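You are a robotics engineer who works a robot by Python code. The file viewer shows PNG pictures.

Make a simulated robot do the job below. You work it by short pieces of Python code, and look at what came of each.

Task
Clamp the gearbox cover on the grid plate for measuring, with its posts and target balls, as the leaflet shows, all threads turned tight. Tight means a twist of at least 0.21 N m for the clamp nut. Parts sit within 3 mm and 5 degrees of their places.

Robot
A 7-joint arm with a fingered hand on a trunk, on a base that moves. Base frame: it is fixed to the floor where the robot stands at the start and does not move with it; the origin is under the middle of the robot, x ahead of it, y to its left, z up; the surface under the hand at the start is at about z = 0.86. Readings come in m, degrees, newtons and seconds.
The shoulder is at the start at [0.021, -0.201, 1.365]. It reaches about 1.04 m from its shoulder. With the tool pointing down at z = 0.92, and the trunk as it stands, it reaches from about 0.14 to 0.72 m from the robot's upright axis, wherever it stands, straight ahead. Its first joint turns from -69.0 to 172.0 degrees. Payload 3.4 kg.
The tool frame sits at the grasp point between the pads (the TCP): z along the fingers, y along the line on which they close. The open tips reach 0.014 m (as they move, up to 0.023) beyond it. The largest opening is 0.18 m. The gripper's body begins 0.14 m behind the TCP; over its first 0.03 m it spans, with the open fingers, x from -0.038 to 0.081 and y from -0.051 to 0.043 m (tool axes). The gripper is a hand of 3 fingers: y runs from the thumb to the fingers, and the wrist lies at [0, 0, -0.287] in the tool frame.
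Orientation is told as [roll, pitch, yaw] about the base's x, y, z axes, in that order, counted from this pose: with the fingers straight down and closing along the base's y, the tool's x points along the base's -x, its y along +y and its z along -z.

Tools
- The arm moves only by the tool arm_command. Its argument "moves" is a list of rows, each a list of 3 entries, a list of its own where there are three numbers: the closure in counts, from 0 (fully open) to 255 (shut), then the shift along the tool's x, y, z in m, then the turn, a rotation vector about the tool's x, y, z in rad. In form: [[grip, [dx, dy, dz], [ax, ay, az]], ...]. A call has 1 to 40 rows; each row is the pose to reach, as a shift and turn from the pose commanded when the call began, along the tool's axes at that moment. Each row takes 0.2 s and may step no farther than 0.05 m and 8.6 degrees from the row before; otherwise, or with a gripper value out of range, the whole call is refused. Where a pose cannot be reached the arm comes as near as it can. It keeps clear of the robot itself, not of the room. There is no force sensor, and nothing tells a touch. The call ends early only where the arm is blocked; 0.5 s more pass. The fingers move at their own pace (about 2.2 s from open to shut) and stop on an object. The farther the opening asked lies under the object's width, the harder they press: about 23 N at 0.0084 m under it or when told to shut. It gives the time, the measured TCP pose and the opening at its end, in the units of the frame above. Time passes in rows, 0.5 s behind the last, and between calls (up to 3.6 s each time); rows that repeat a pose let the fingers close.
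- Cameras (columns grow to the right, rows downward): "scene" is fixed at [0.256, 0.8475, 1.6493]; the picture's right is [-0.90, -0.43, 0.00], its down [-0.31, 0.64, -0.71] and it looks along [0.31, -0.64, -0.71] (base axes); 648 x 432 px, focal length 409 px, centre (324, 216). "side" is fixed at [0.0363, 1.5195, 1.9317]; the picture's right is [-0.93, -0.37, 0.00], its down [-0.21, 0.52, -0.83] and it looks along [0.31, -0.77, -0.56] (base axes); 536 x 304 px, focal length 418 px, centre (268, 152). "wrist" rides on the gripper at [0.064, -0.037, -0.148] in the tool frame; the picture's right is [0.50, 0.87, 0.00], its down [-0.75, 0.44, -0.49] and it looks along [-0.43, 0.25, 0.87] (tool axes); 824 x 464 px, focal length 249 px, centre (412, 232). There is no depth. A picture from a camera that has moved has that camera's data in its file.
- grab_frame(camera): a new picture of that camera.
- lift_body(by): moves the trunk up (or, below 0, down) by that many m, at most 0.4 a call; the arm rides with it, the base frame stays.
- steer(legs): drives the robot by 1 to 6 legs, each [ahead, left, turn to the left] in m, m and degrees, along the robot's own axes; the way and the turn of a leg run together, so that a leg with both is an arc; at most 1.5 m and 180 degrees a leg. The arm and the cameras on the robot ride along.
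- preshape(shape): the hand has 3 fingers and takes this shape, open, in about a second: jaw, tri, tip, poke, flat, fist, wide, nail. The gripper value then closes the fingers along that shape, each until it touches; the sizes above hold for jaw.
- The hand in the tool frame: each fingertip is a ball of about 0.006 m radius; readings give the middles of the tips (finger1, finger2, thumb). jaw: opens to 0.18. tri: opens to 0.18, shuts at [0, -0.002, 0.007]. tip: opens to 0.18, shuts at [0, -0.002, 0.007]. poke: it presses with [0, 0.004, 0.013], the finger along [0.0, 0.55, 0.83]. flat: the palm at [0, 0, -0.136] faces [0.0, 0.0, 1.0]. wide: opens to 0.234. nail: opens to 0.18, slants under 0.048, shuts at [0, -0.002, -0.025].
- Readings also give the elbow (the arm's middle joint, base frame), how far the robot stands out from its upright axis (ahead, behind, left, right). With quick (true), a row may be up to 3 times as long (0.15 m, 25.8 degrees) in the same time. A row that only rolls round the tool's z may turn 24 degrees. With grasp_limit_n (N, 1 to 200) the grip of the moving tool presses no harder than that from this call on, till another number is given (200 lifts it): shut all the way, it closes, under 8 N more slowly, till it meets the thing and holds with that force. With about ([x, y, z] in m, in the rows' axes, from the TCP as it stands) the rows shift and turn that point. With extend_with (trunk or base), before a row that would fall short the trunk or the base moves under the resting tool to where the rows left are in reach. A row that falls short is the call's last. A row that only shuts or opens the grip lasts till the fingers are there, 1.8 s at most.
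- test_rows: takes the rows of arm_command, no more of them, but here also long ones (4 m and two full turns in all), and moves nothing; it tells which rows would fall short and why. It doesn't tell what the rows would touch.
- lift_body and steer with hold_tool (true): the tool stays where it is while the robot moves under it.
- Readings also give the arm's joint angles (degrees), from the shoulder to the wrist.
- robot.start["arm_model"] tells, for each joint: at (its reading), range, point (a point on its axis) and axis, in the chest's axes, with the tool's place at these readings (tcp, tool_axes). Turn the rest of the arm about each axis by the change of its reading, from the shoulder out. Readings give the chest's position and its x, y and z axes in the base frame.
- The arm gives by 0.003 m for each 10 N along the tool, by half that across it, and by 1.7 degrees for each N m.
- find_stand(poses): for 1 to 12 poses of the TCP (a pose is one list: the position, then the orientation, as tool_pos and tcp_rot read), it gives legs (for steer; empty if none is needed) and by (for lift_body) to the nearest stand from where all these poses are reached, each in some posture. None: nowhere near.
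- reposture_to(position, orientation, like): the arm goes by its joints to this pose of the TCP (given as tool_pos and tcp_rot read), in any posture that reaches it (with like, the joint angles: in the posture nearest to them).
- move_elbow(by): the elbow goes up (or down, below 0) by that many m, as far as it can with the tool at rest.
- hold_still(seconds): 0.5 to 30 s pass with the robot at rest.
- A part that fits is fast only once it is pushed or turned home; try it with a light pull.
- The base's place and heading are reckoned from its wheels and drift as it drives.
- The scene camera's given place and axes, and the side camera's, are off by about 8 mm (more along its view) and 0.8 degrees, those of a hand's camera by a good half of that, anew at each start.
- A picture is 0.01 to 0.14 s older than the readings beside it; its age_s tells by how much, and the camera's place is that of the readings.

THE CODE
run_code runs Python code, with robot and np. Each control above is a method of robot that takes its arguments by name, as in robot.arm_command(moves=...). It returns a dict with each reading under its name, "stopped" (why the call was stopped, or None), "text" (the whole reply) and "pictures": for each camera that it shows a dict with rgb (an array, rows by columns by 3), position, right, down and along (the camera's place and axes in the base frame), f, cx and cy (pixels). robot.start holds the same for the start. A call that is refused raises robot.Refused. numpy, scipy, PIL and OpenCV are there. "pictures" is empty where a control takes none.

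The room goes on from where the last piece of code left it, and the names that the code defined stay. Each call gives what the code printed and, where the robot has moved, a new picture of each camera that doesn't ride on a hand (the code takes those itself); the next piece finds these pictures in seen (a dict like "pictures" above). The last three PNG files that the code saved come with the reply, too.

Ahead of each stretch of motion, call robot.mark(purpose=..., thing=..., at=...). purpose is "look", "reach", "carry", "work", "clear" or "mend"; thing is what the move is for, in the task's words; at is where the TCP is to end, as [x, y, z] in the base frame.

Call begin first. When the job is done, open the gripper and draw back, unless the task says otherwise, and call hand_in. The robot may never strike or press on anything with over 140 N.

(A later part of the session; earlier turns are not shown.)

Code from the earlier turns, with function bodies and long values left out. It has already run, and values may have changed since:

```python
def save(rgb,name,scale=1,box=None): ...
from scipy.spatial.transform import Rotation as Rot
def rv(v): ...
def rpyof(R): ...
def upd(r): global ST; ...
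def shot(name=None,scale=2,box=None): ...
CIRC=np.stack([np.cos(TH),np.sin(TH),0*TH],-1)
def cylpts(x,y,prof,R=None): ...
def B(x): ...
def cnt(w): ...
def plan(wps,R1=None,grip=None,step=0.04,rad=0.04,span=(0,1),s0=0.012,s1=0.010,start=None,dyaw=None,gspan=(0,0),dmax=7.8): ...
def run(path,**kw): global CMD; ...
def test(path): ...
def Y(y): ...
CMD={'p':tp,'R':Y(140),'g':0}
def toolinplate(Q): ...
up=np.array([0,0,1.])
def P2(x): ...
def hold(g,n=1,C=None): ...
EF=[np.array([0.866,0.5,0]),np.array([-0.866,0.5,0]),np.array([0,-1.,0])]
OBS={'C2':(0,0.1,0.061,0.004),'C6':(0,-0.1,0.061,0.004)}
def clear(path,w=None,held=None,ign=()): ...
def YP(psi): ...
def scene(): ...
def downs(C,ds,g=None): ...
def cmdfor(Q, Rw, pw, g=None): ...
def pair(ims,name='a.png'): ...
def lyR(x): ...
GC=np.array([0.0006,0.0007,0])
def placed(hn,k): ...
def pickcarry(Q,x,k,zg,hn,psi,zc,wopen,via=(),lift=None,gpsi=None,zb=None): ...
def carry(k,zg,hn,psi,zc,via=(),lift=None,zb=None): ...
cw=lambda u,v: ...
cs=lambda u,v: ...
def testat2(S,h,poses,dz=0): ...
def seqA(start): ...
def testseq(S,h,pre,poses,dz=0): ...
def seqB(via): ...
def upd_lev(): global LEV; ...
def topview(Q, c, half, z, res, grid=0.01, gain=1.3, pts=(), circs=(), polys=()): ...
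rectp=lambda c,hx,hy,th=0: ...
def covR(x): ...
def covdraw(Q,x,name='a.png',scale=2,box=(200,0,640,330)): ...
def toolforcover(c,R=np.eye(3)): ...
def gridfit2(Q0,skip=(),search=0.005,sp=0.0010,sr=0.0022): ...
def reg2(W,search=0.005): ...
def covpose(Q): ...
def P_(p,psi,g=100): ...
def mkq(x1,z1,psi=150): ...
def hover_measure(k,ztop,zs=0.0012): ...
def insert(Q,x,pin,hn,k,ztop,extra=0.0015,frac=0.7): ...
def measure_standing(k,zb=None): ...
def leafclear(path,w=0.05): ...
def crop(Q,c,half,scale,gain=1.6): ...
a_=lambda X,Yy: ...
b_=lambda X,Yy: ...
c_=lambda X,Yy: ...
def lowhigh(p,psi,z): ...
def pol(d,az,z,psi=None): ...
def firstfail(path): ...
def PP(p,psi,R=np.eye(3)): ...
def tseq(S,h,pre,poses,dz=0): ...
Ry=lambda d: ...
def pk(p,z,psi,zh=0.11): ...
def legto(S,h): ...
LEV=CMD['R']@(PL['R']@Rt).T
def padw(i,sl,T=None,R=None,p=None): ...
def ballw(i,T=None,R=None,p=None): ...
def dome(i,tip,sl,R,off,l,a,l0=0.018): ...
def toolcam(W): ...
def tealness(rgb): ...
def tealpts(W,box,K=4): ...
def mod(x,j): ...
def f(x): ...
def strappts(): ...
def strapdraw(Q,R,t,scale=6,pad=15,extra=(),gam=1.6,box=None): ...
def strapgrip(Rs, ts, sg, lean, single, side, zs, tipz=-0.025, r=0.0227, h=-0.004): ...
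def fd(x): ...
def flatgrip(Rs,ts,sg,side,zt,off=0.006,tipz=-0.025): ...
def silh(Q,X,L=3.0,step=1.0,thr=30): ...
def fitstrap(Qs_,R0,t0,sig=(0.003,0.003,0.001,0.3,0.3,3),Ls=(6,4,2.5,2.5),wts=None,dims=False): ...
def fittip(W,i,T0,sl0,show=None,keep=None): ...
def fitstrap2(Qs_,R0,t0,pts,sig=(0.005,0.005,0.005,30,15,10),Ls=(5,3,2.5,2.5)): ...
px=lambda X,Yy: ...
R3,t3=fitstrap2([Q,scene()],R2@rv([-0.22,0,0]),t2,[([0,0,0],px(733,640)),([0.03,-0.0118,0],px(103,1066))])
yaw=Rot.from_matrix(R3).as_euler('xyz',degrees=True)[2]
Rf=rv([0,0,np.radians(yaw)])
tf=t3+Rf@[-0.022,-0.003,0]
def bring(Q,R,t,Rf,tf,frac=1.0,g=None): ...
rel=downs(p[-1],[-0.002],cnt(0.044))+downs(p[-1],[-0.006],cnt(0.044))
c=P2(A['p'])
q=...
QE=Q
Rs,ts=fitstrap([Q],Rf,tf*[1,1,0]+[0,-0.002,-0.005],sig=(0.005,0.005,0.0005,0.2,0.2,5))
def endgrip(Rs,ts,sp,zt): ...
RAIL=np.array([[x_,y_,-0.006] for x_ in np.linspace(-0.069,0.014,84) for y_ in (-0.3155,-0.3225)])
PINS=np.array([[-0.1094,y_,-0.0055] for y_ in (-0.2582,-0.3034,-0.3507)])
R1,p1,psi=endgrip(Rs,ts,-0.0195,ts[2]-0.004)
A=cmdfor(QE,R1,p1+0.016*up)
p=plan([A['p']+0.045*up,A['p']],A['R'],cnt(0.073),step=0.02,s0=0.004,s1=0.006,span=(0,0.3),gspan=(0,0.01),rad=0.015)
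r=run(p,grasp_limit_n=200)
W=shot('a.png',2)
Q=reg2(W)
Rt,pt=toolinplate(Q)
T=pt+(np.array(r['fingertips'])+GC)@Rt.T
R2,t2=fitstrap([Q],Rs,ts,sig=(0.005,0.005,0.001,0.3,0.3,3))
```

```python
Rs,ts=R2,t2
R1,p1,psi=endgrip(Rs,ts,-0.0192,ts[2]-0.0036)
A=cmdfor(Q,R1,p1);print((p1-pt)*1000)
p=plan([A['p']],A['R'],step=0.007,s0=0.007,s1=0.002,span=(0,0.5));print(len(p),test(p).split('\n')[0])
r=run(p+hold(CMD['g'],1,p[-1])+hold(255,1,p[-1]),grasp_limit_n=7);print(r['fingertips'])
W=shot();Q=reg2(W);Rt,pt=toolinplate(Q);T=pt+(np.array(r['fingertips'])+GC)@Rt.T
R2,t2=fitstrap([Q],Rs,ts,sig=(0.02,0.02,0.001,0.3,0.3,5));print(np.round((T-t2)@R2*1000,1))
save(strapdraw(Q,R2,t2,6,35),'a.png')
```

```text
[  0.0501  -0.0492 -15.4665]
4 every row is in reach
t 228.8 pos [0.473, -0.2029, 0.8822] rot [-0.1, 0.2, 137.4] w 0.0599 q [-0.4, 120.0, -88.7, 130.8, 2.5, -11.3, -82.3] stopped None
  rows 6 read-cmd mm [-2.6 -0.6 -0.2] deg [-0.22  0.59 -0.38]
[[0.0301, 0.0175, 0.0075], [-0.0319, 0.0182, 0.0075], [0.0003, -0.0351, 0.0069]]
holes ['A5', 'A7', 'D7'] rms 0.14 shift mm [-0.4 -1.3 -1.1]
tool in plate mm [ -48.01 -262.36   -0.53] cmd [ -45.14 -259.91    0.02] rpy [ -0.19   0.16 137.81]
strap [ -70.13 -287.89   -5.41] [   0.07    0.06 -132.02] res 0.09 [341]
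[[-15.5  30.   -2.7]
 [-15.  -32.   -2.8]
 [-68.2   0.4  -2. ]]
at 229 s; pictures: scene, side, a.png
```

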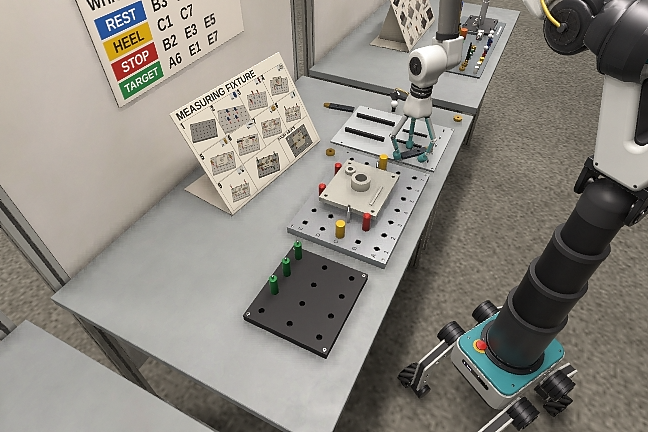

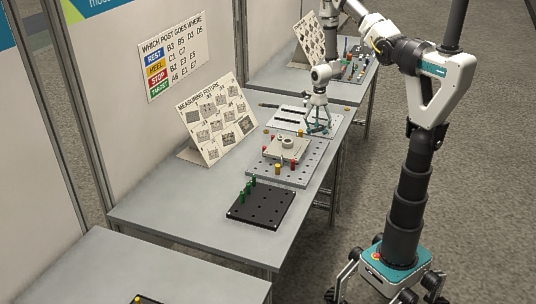

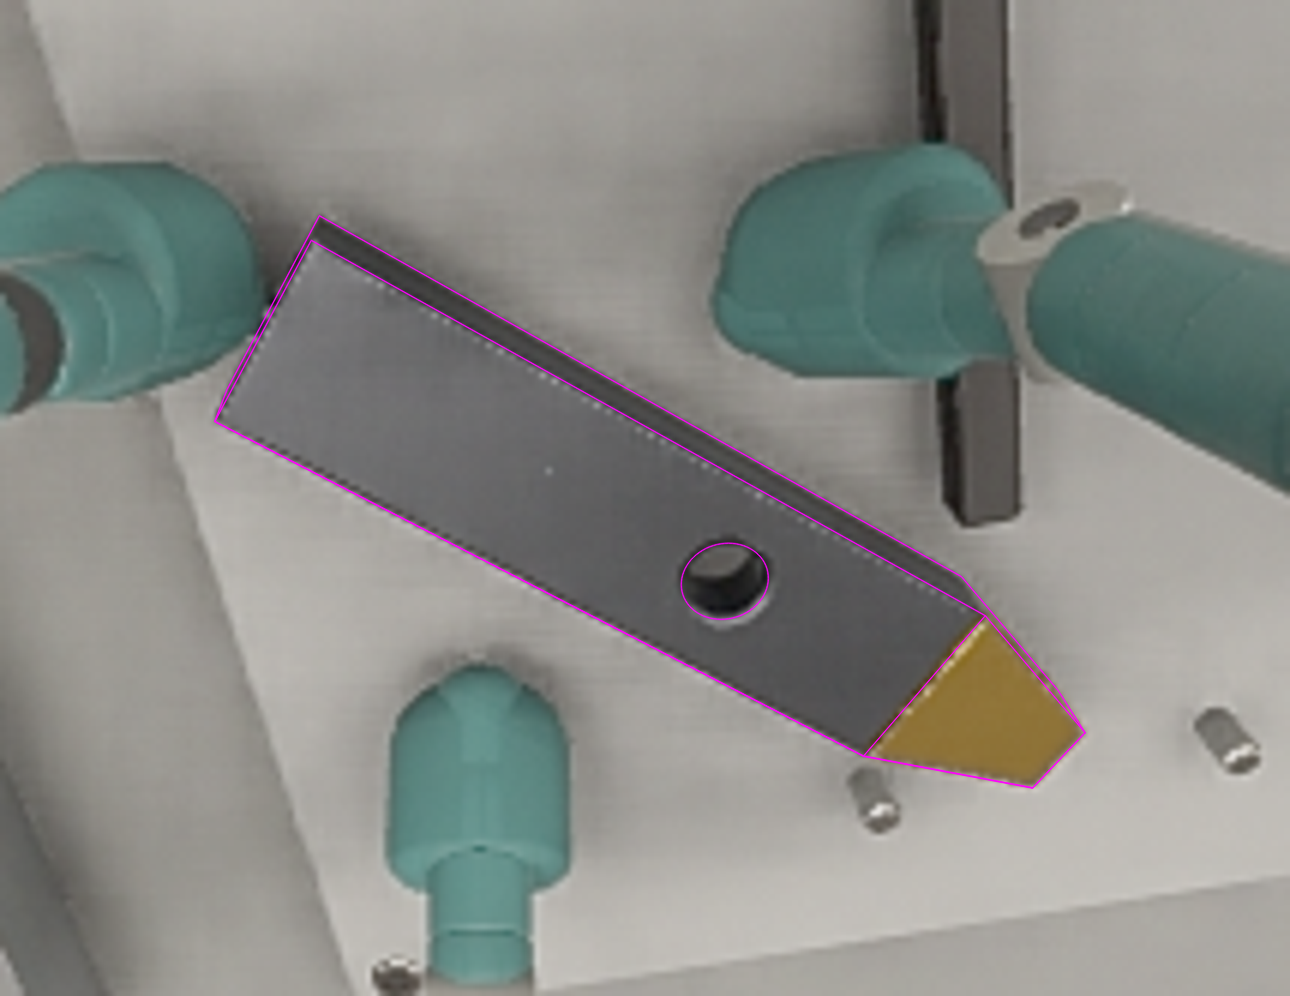

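```python
W=shot();Q=reg2(W)
R2,t2=fitstrap([Q],R2,t2,sig=(0.02,0.02,0.001,0.3,0.3,5),Ls=(12,8,4,2.5))
save(strapdraw(Q,R2,t2,6,35),'a.png')
```

```text
holes ['A5', 'A7', 'D7'] rms 0.13 shift mm [-0.6 -1.3 -1.3]
tool in plate mm [ -48.28 -262.55   -0.67] cmd [ -45.14 -259.91    0.02] rpy [ -0.15   0.15 137.78]
strap [ -70.08 -287.76   -5.43] [   0.07    0.05 -132.02] res 0.1 [351]
at 229 s; pictures: a.png
```

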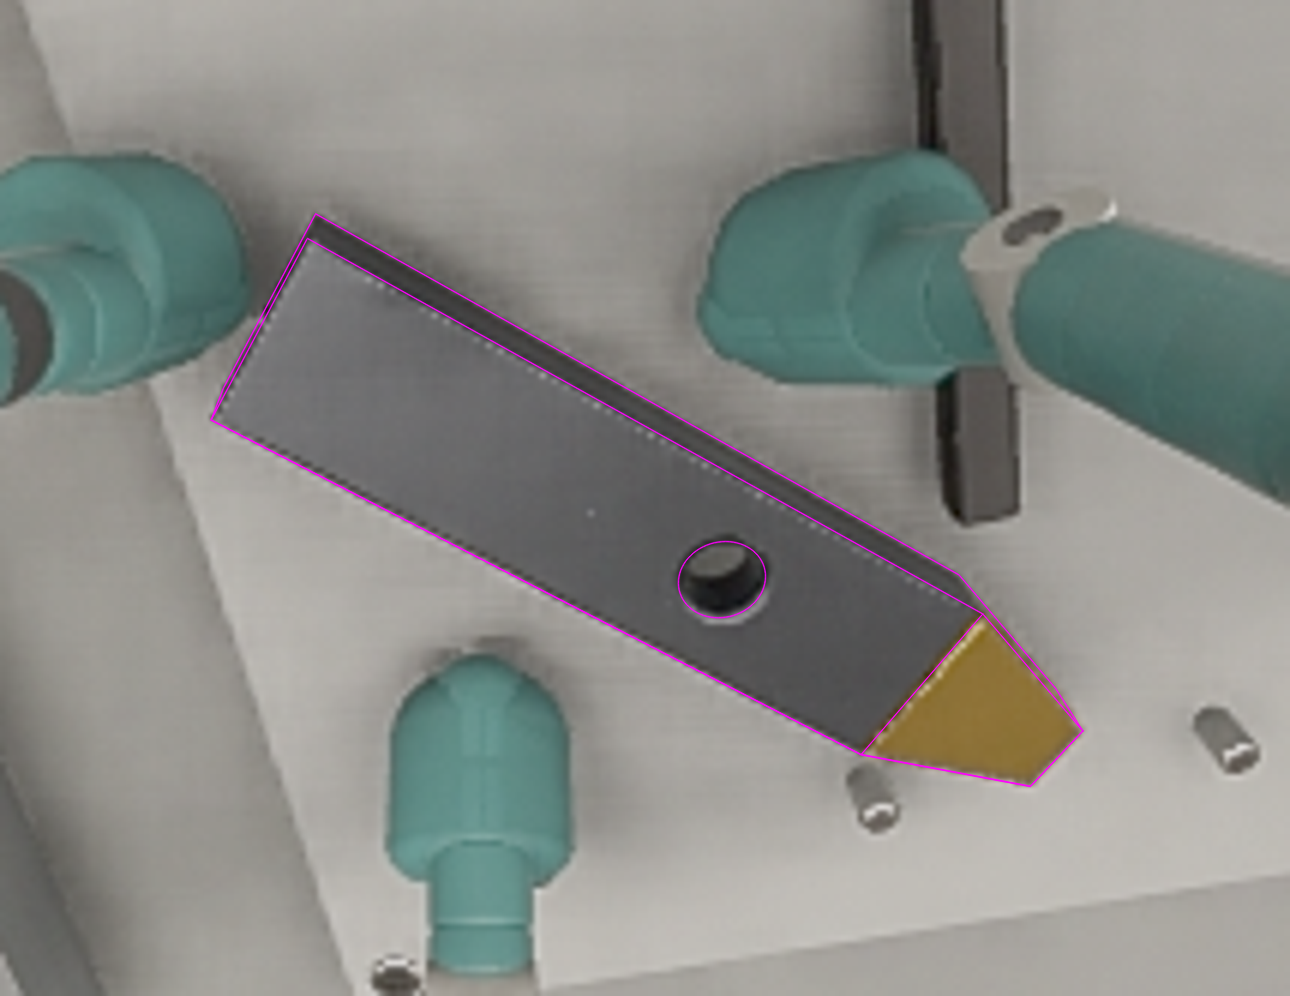

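```python
r=run(hold(255,3));print(r['fingertips'])
W=shot();Q=reg2(W);Rt,pt=toolinplate(Q);T=pt+(np.array(r['fingertips'])+GC)@Rt.T
R2,t2=fitstrap([Q],R2,t2,sig=(0.02,0.02,0.001,0.3,0.3,5),Ls=(12,8,4,2.5));print(np.round((T-t2)@R2*1000,1))
save(strapdraw(Q,R2,t2,6,35),'a.png')
```

```text
t 230.3 pos [0.4738, -0.2028, 0.8828] rot [-0.1, 0.2, 137.4] w 0.0463 q [-0.4, 120.1, -88.7, 130.8, 2.5, -11.3, -82.3] stopped None
  rows 3 read-cmd mm [-1.8 -0.5  0.4] deg [-0.22  0.59 -0.38]
[[0.0179, 0.0106, 0.0075], [-0.0211, 0.0117, 0.0066], [0.0, -0.0371, 0.007]]
holes ['A5', 'A7', 'D7'] rms 0.15 shift mm [-0.9 -1.6 -1.2]
tool in plate mm [ -48.06 -263.03   -0.07] cmd [ -45.14 -259.91    0.02] rpy [ -0.17   0.23 137.8 ]
strap [ -69.99 -287.83   -5.33] [   0.07    0.06 -131.97] res 0.11 [298]
[[-21.8  18.2  -2.2]
 [-20.8 -20.8  -1.5]
 [-69.5   0.5  -1.7]]
at 230 s; pictures: scene, side, a.png
```

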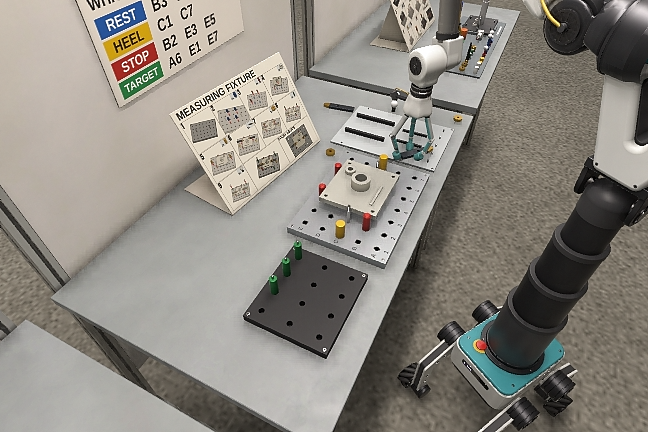

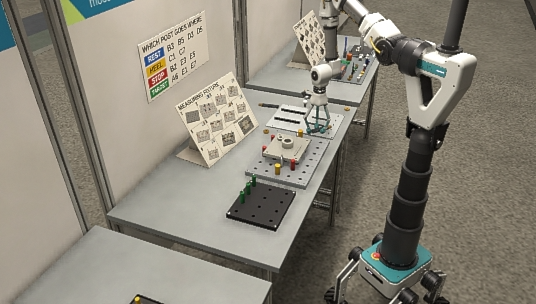

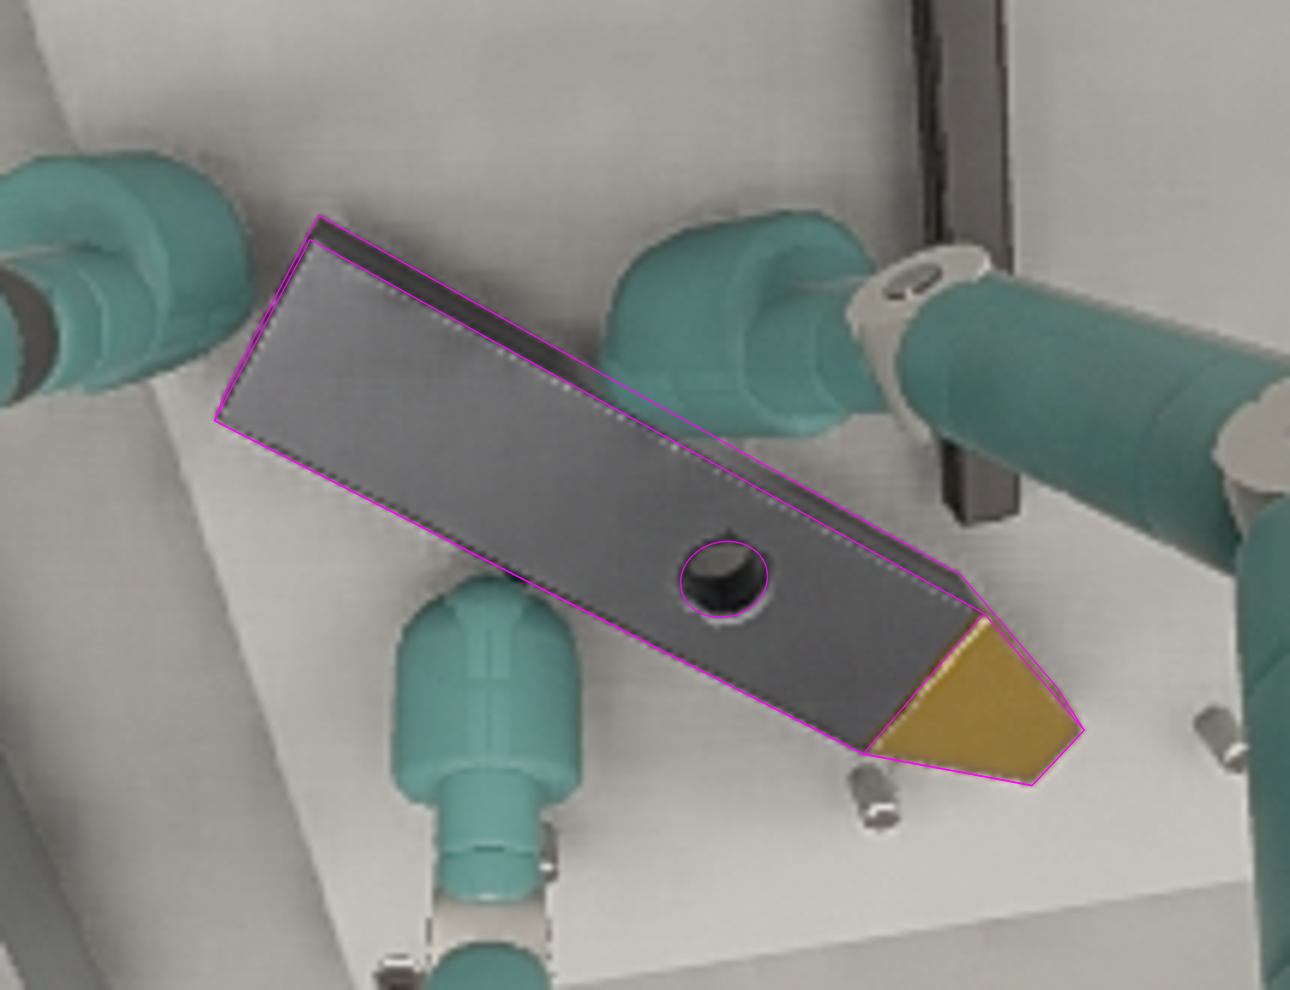

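```python
r=run(hold(255,3),grasp_limit_n=12);print(r['fingertips'])
W=shot();Q=reg2(W);Rt,pt=toolinplate(Q);T=pt+(np.array(r['fingertips'])+GC)@Rt.T
R2,t2=fitstrap([Q],R2,t2,sig=(0.02,0.02,0.001,2,2,5),Ls=(8,4,2.5,2.5));print(np.round((T-t2)@R2*1000,1))
save(strapdraw(Q,R2,t2,6,35),'a.png')
```

```text
t 231.6 pos [0.4726, -0.2027, 0.8816] rot [0.0, 0.2, 137.4] w 0.0418 q [-0.5, 120.0, -88.6, 130.8, 2.5, -11.4, -82.3] stopped None
  rows 3 read-cmd mm [-3.  -0.4 -0.8] deg [-0.29  0.66 -0.38]
[[0.014, 0.0097, 0.0058], [-0.016, 0.0092, 0.0057], [0.0004, -0.0319, 0.0061]]
holes ['A5', 'A7', 'D6', 'D7'] rms 0.17 shift mm [-0.1 -1.7 -1. ]
tool in plate mm [ -47.94 -262.91   -1.01] cmd [ -45.14 -259.91    0.02] rpy [ -0.02   0.19 137.85]
strap [ -70.78 -288.21   -5.2 ] [  -0.09    0.08 -131.76] res 0.1 [268]
[[-23.6  14.7  -1.6]
 [-24.3 -15.3  -1.6]
 [-65.3   1.4  -2. ]]
at 232 s; pictures: scene, side, a.png
```

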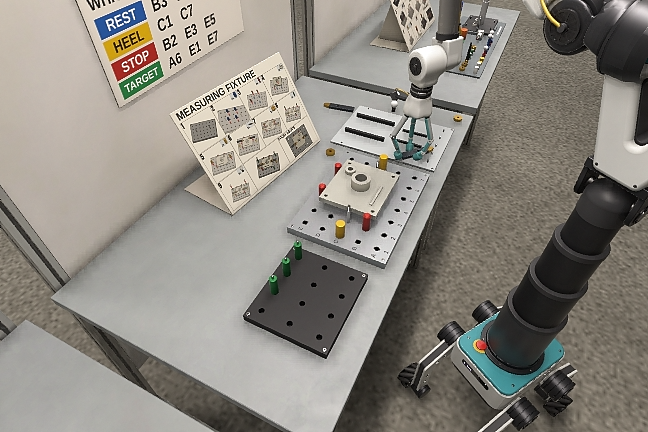

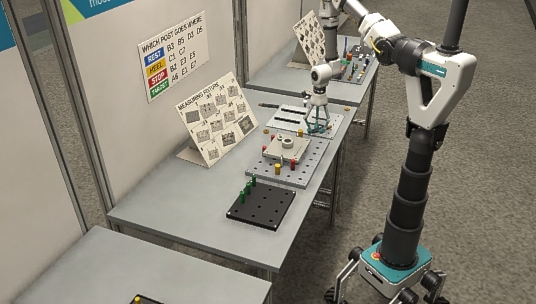

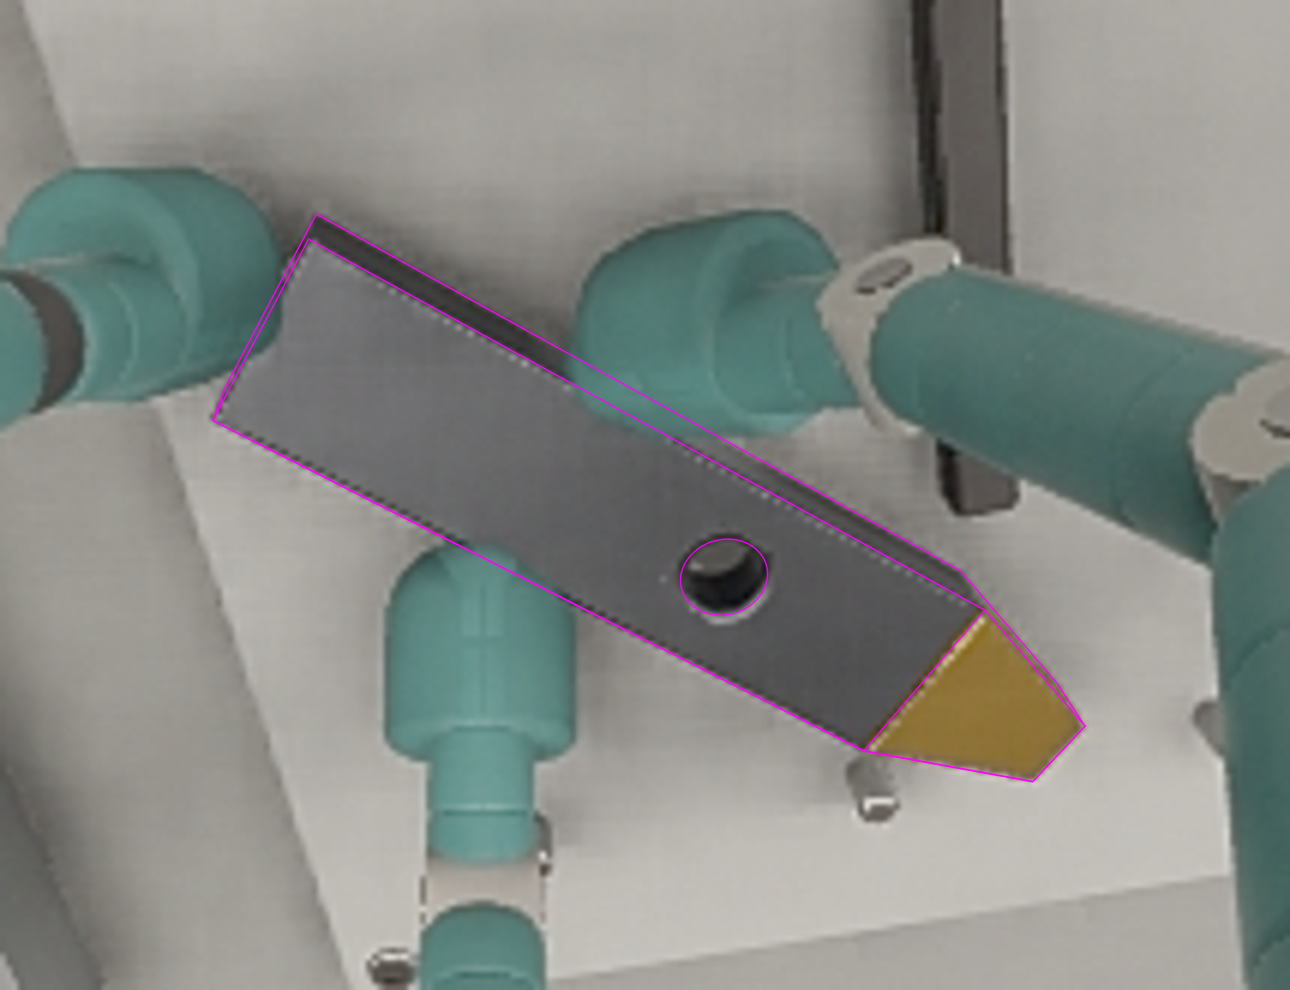

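```python
robot.mark(purpose='carry',thing='clamp strap',at=[float(a) for a in B([0,0.133,0.058])])
Rs,ts=R2,t2;Rh_,th_=Rt.T@Rs,Rt.T@(ts-pt)
p=downs(CMD,[-0.004,-0.011,-0.020]);print(test(p).split('\n')[0])
r=run(p);print(r['fingertips'])
W=shot();Q=reg2(W);Rt,pt=toolinplate(Q);T=pt+(np.array(r['fingertips'])+GC)@Rt.T
R2,t2=fitstrap2([Q,scene()],Rt@Rh_,pt+Rt@th_,[],sig=(0.005,0.005,0.005,5,10,5))
print(np.round((T-t2)@R2*1000,1),th_*1000,Rt.T@(t2-pt)*1000)
pair([strapdraw(Q,R2,t2,6,20),strapdraw(scene(),R2,t2,14,12,gam=1.3)],'b.png')
```

```text
every row is in reach
t 232.8 pos [0.4729, -0.2028, 0.9011] rot [-0.2, 0.2, 137.4] w 0.0411 q [-0.2, 123.3, -88.8, 132.6, 2.1, -9.9, -81.9] stopped None
  rows 3 read-cmd mm [-2.7 -0.5 -1.3] deg [-0.15  0.52 -0.38]
[[0.015, 0.0088, 0.0062], [-0.016, 0.0092, 0.0057], [0.0004, -0.0319, 0.0061]]
holes ['A7', 'D7'] rms 0.02 shift mm [-0.  -1.3 -0.2]
tool in plate mm [ -47.67 -261.83   18.4 ] cmd [ -45.14 -259.91   20.02] rpy [ -0.18   0.24 137.94]
strap [ -70.69 -287.51   13.14] [  -2.87    2.35 -132.31] res 0.14 [216, 27] []
[[-25.   15.5  -1.2]
 [-24.5 -15.5  -2.3]
 [-65.6   0.8  -3.4]] [ 0.0241 34.0831  4.1821] [ 0.0875 34.5116  5.1462]
at 233 s; pictures: scene, side, b.png
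```

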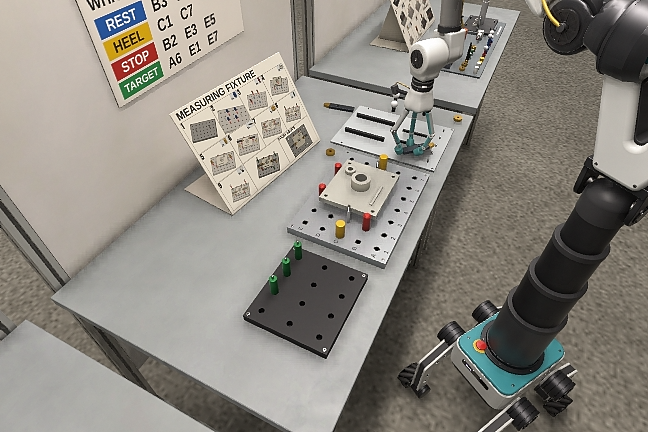

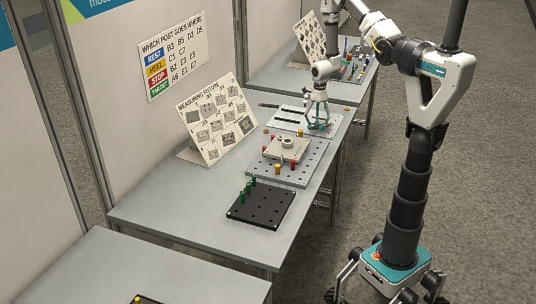

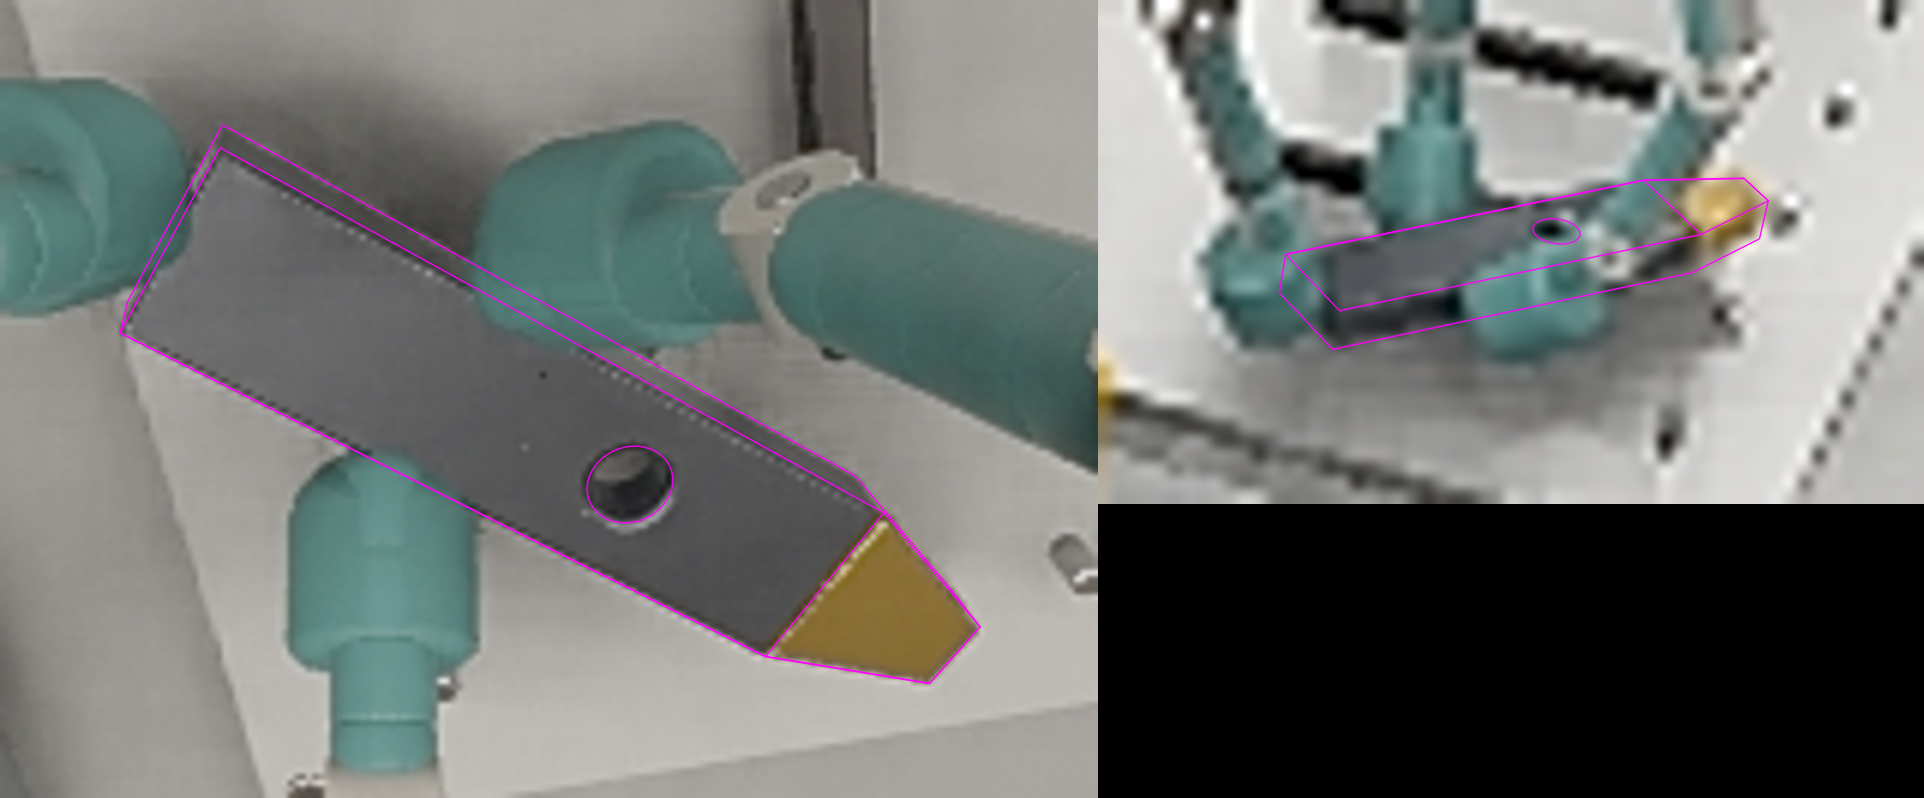

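```python
Rh_=Rh_@rv([0,np.radians(1.5),0]);th_=th_+[0,0.0003,0.0008]
def heldstrap(Rh,th):
    X=np.array([[s_,y_,-0.005] for s_ in np.linspace(-0.057,0.047,22) for y_ in (-0.007,0.007)])
    return np.c_[X@Rh.T+th,np.full(len(X),0.007)]
OBS['C2']=(0,0.1,0.062,0.004);OBS['C6']=(0,-0.1,0.062,0.004)
Rf=rv([0,0,-np.pi/2]);Rw=Rf@Rh_.T;pw=np.array([0,0.1,0.0815])-Rw@th_;print(rpyof(Rw),pw)
A=cmdfor(Q,Rw,pw);c=P2(CMD['p']);e=P2(A['p'])
p=plan([B([c[0],c[1]+0.005,0.108]),B([-0.03,0.0,0.112]),B([e[0],e[1],0.108]),A['p']],A['R'],step=0.036,s0=0.008,s1=0.005,span=(0.1,0.8),rad=0.045)
print(len(p),clear(p,0.06,heldstrap(Rh_,th_)),test(p+downs(p[-1],[0.028])).split('\n')[0])
```

```text
[  1.5672   0.2909 179.6213] [0.0002 0.1345 0.0855]
clearance mm {'C2': 9, 'boss': 17, 'B2': 19, 'C1': 27}
17 0.008794168892427835 every row is in reach
at 233 s; pictures: scene, side
```

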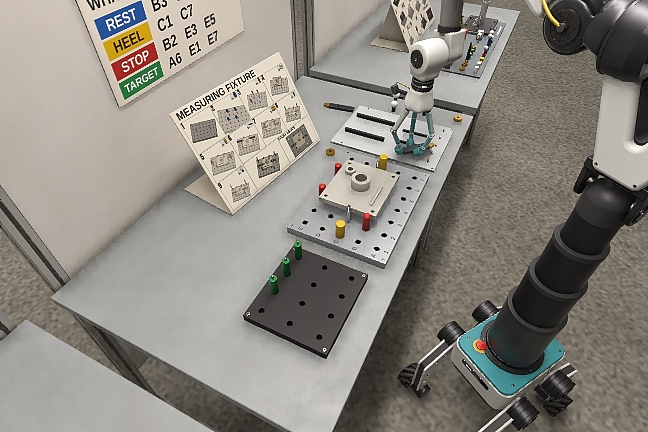

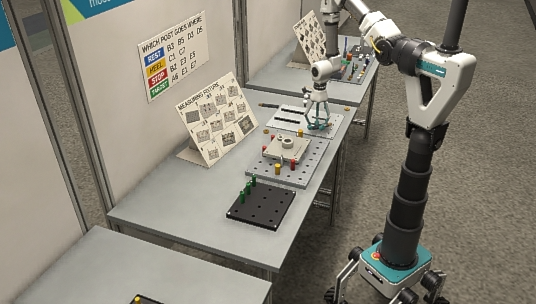

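```python
r=run(p);print(r['fingertips'])
W=shot('a.png',2);Q=reg2(W);Rt,pt=toolinplate(Q);T=pt+(np.array(r['fingertips'])+GC)@Rt.T
S_=scene()
R2,t2=fitstrap2([Q,S_],Rt@Rh_,pt+Rt@th_,[],sig=(0.003,0.003,0.003,2,5,5))
print(np.round((T-t2)@R2*1000,1),th_*1000,Rt.T@(t2-pt)*1000)
STUD=lambda y:cylpts(0,y,[(0.044,0.0033),(0.061,0.0033),(0.062,0.0025)])
pair([strapdraw(Q,R2,t2,6,20,extra=[CIRC*0.003+[0,0.1,0.062]]),strapdraw(S_,R2,t2,12,12,gam=1.3)],'b.png')
```

```text
t 237.6 pos [0.526, 0.1932, 0.9675] rot [1.0, 0.0, 178.9] w 0.0395 q [-46.8, 140.1, 1.5, 103.4, -54.2, 35.6, -14.1] stopped None
  rows 17 read-cmd mm [-0.7 -0.4 -2.2] deg [ 0.1   0.55 -0.56]
[[0.0153, 0.0101, 0.007], [-0.0161, 0.0101, 0.0071], [-0.0003, -0.0308, 0.0059]]
holes ['A1', 'A2', 'D1', 'E1', 'E7'] rms 0.08 shift mm [ 0.3 -2.4  0. ]
tool in plate mm [  2.98 133.44  85.19] cmd [  2.71 136.42  87.15] rpy [  1.03  -0.05 179.44]
strap [ 2.83 99.73 80.43] [ -0.58  -0.14 -89.81] res 0.21 [235, 33] []
[[-22.6  16.   -1.8]
 [-23.  -15.4  -2.2]
 [-63.7   1.   -1.5]] [ 0.0241 34.3831  4.9821] [ 0.1879 33.6199  5.3693]
at 238 s; pictures: scene, side, a.png, b.png
```

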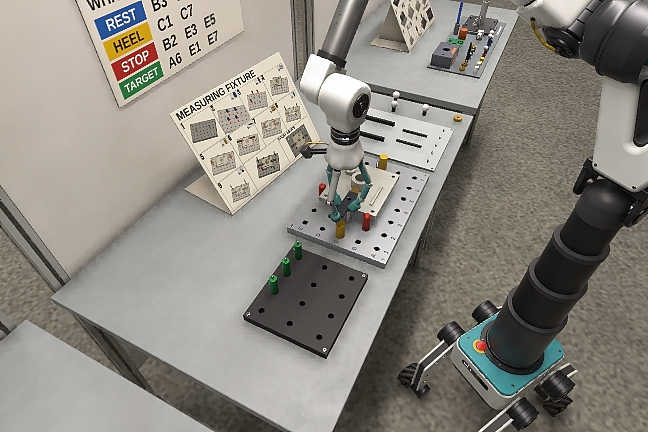

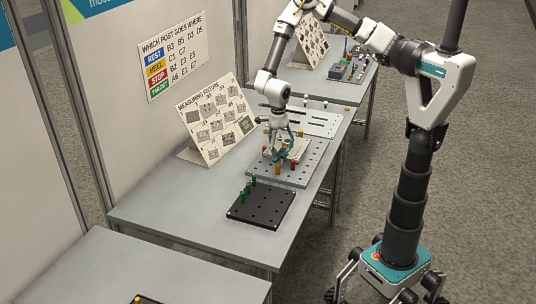

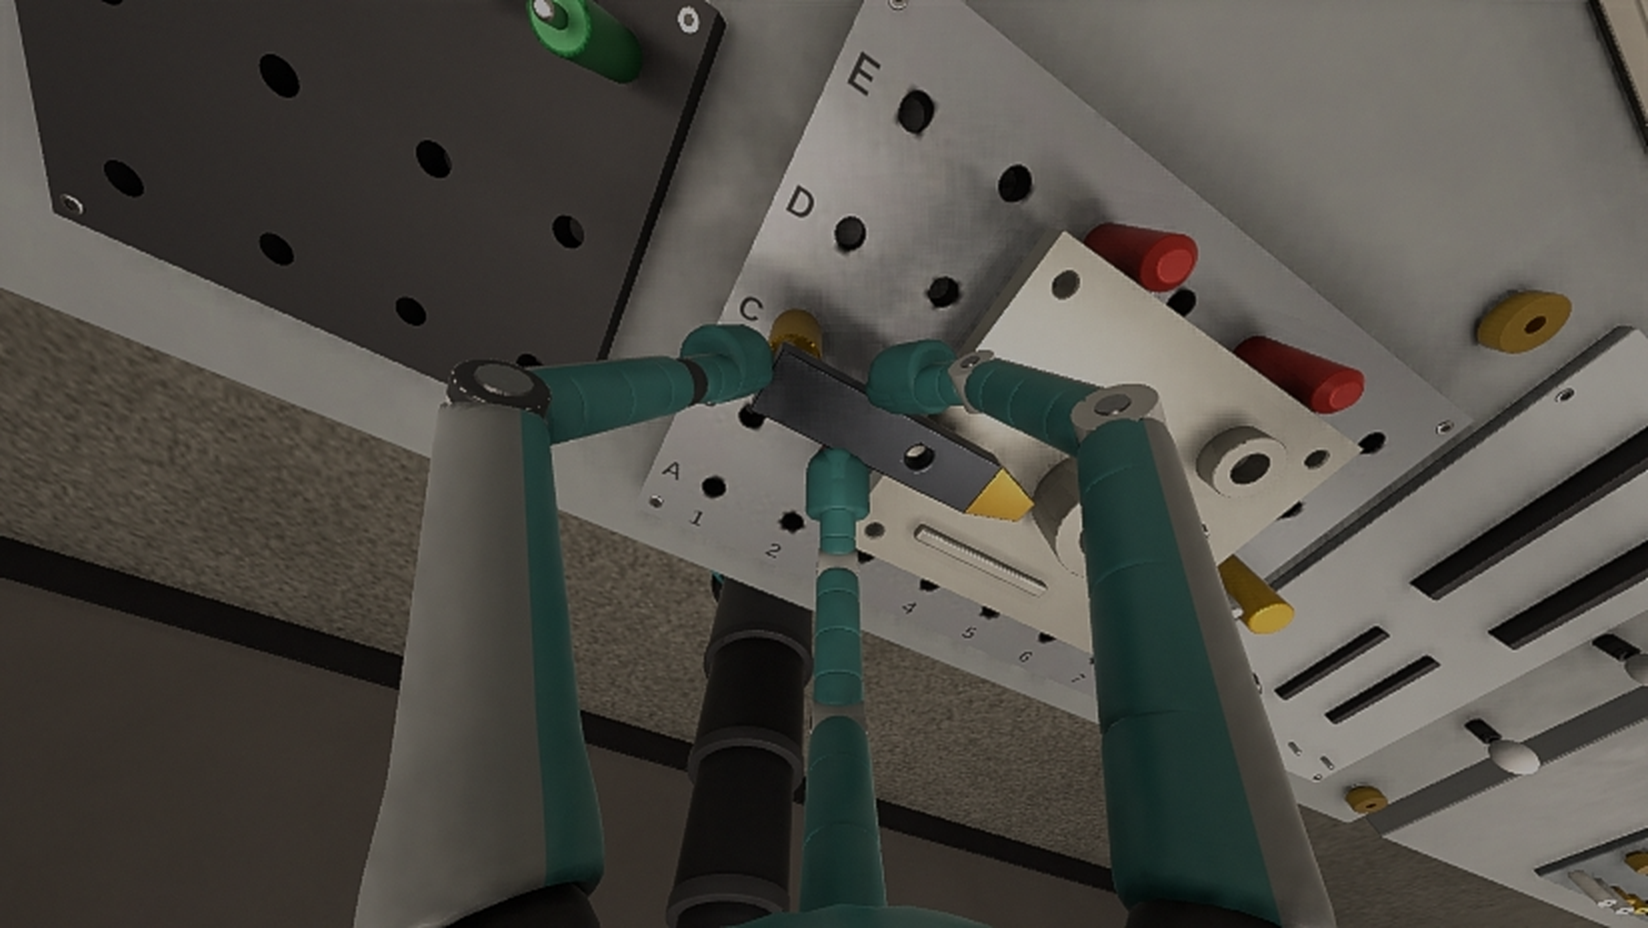

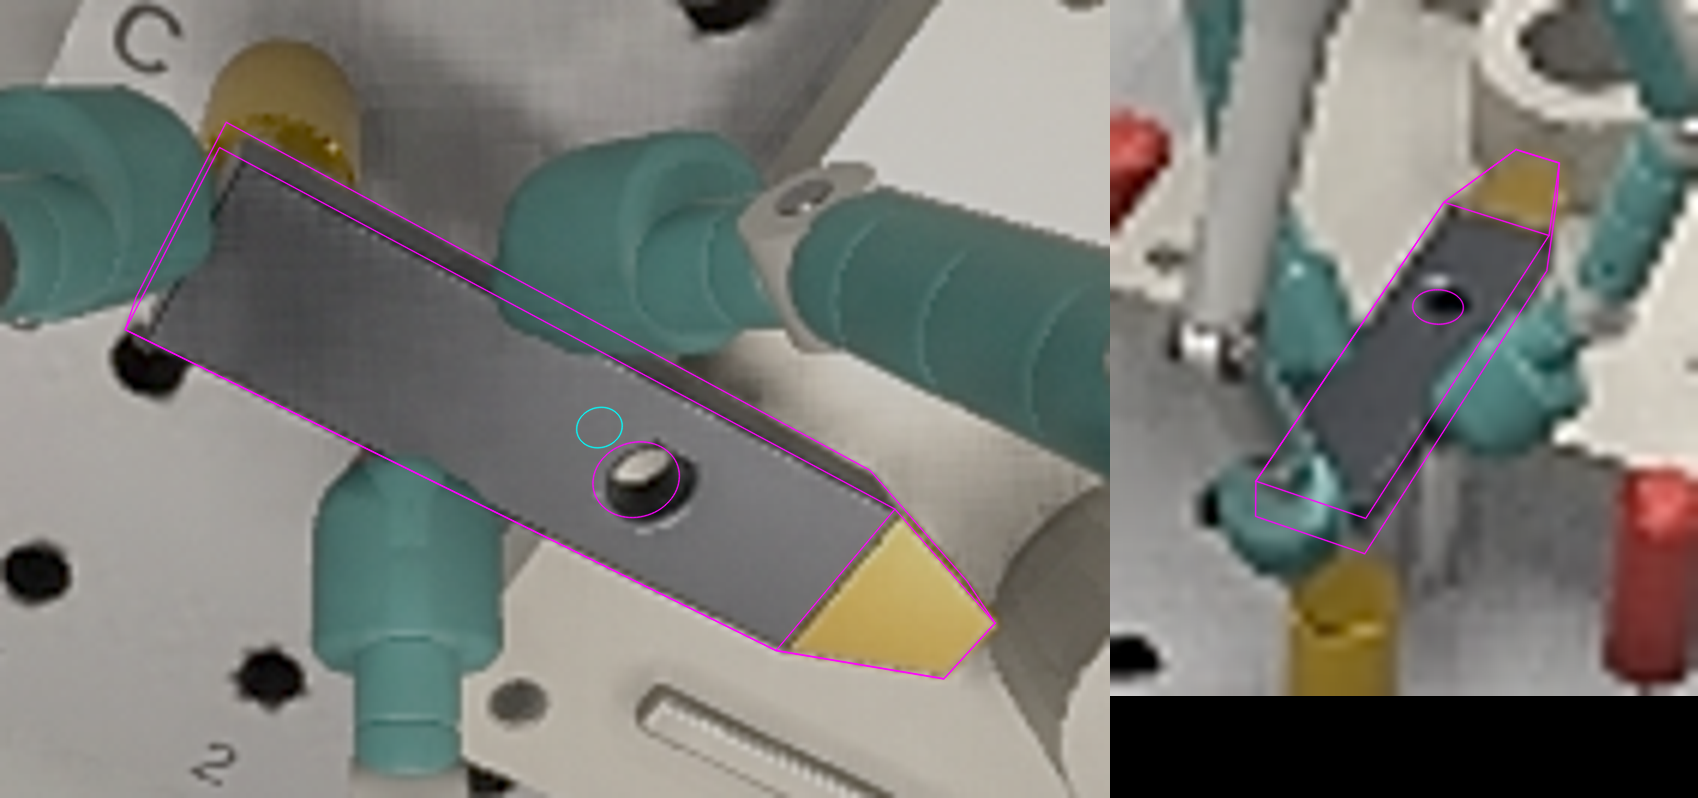

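```python
im,b=crop(Q,t2+[0,0.006,0],(78,54),11,1.7);save(im,'a.png');print(b)
```

```text
(372, 170, 528, 278)
at 238 s; pictures: a.png
```

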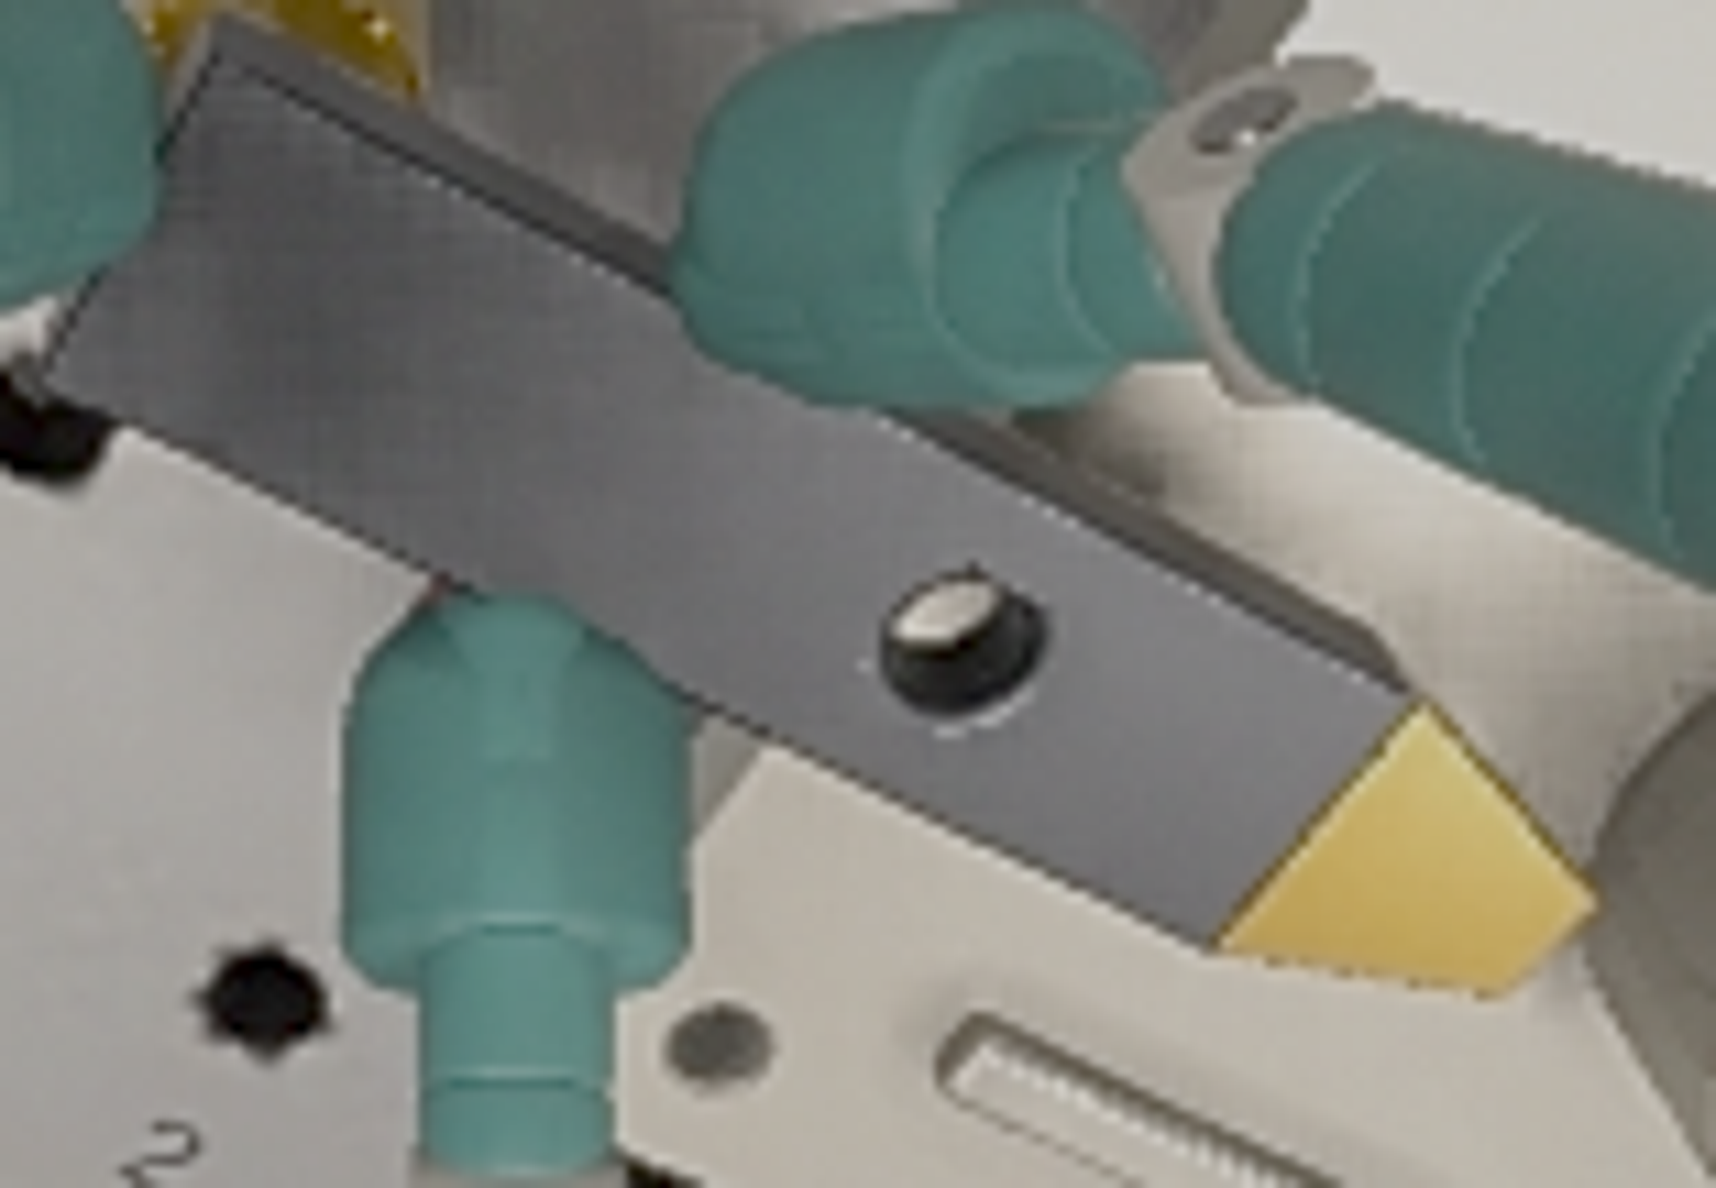

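```python
px=lambda X,Yy:np.array([b[0]+X/11,b[1]+Yy/11])
pts=[([0,0,0],px(964,648)),([-0.062,0.012,0],px(218,45)),([-0.062,-0.012,0],px(30,385)),([0.03,0.012,0],px(1424,697)),([0.03,-0.012,0],px(1208,952)),([0.052,0.005,0],px(1603,903)),([0.052,-0.005,0],px(1508,1003)),([0.03,0.012,-0.01],px(1372,620)),([-0.062,0.012,-0.01],px(226,8))]
R3,t3=fitstrap2([Q,S_],R2@rv([0,0.07,0]),t2+[0,-0.002,-0.002],pts,sig=(0.01,0.01,0.01,10,20,5))
print(np.round((T-t3)@R3*1000,1),'hole bottom',(t3+R3@[0,0,-0.01])*1000)
pair([strapdraw(Q,R3,t3,6,20),strapdraw(S_,R3,t3,12,12,gam=1.3)],'b.png')
```

```text
strap [ 2.64 97.11 79.35] [ -2.26   1.76 -90.46] res 0.19 [238, 37] [array([-0. ,  0.1]), array([-0.1,  0.2]), array([ 0.6, -0.2]), array([ 0.1, -0.1]), array([0.1, 0.3]), array([-0.4, -0.3]), array([-0.1, -0.1]), array([0.1, 0.7]), array([-0.6, -0.6])]
[[-25.3  16.   -1.1]
 [-25.4 -15.4  -2.4]
 [-66.3   0.5  -2.6]] hole bottom [ 2.2445 97.4181 69.3598]
at 238 s; pictures: b.png
```

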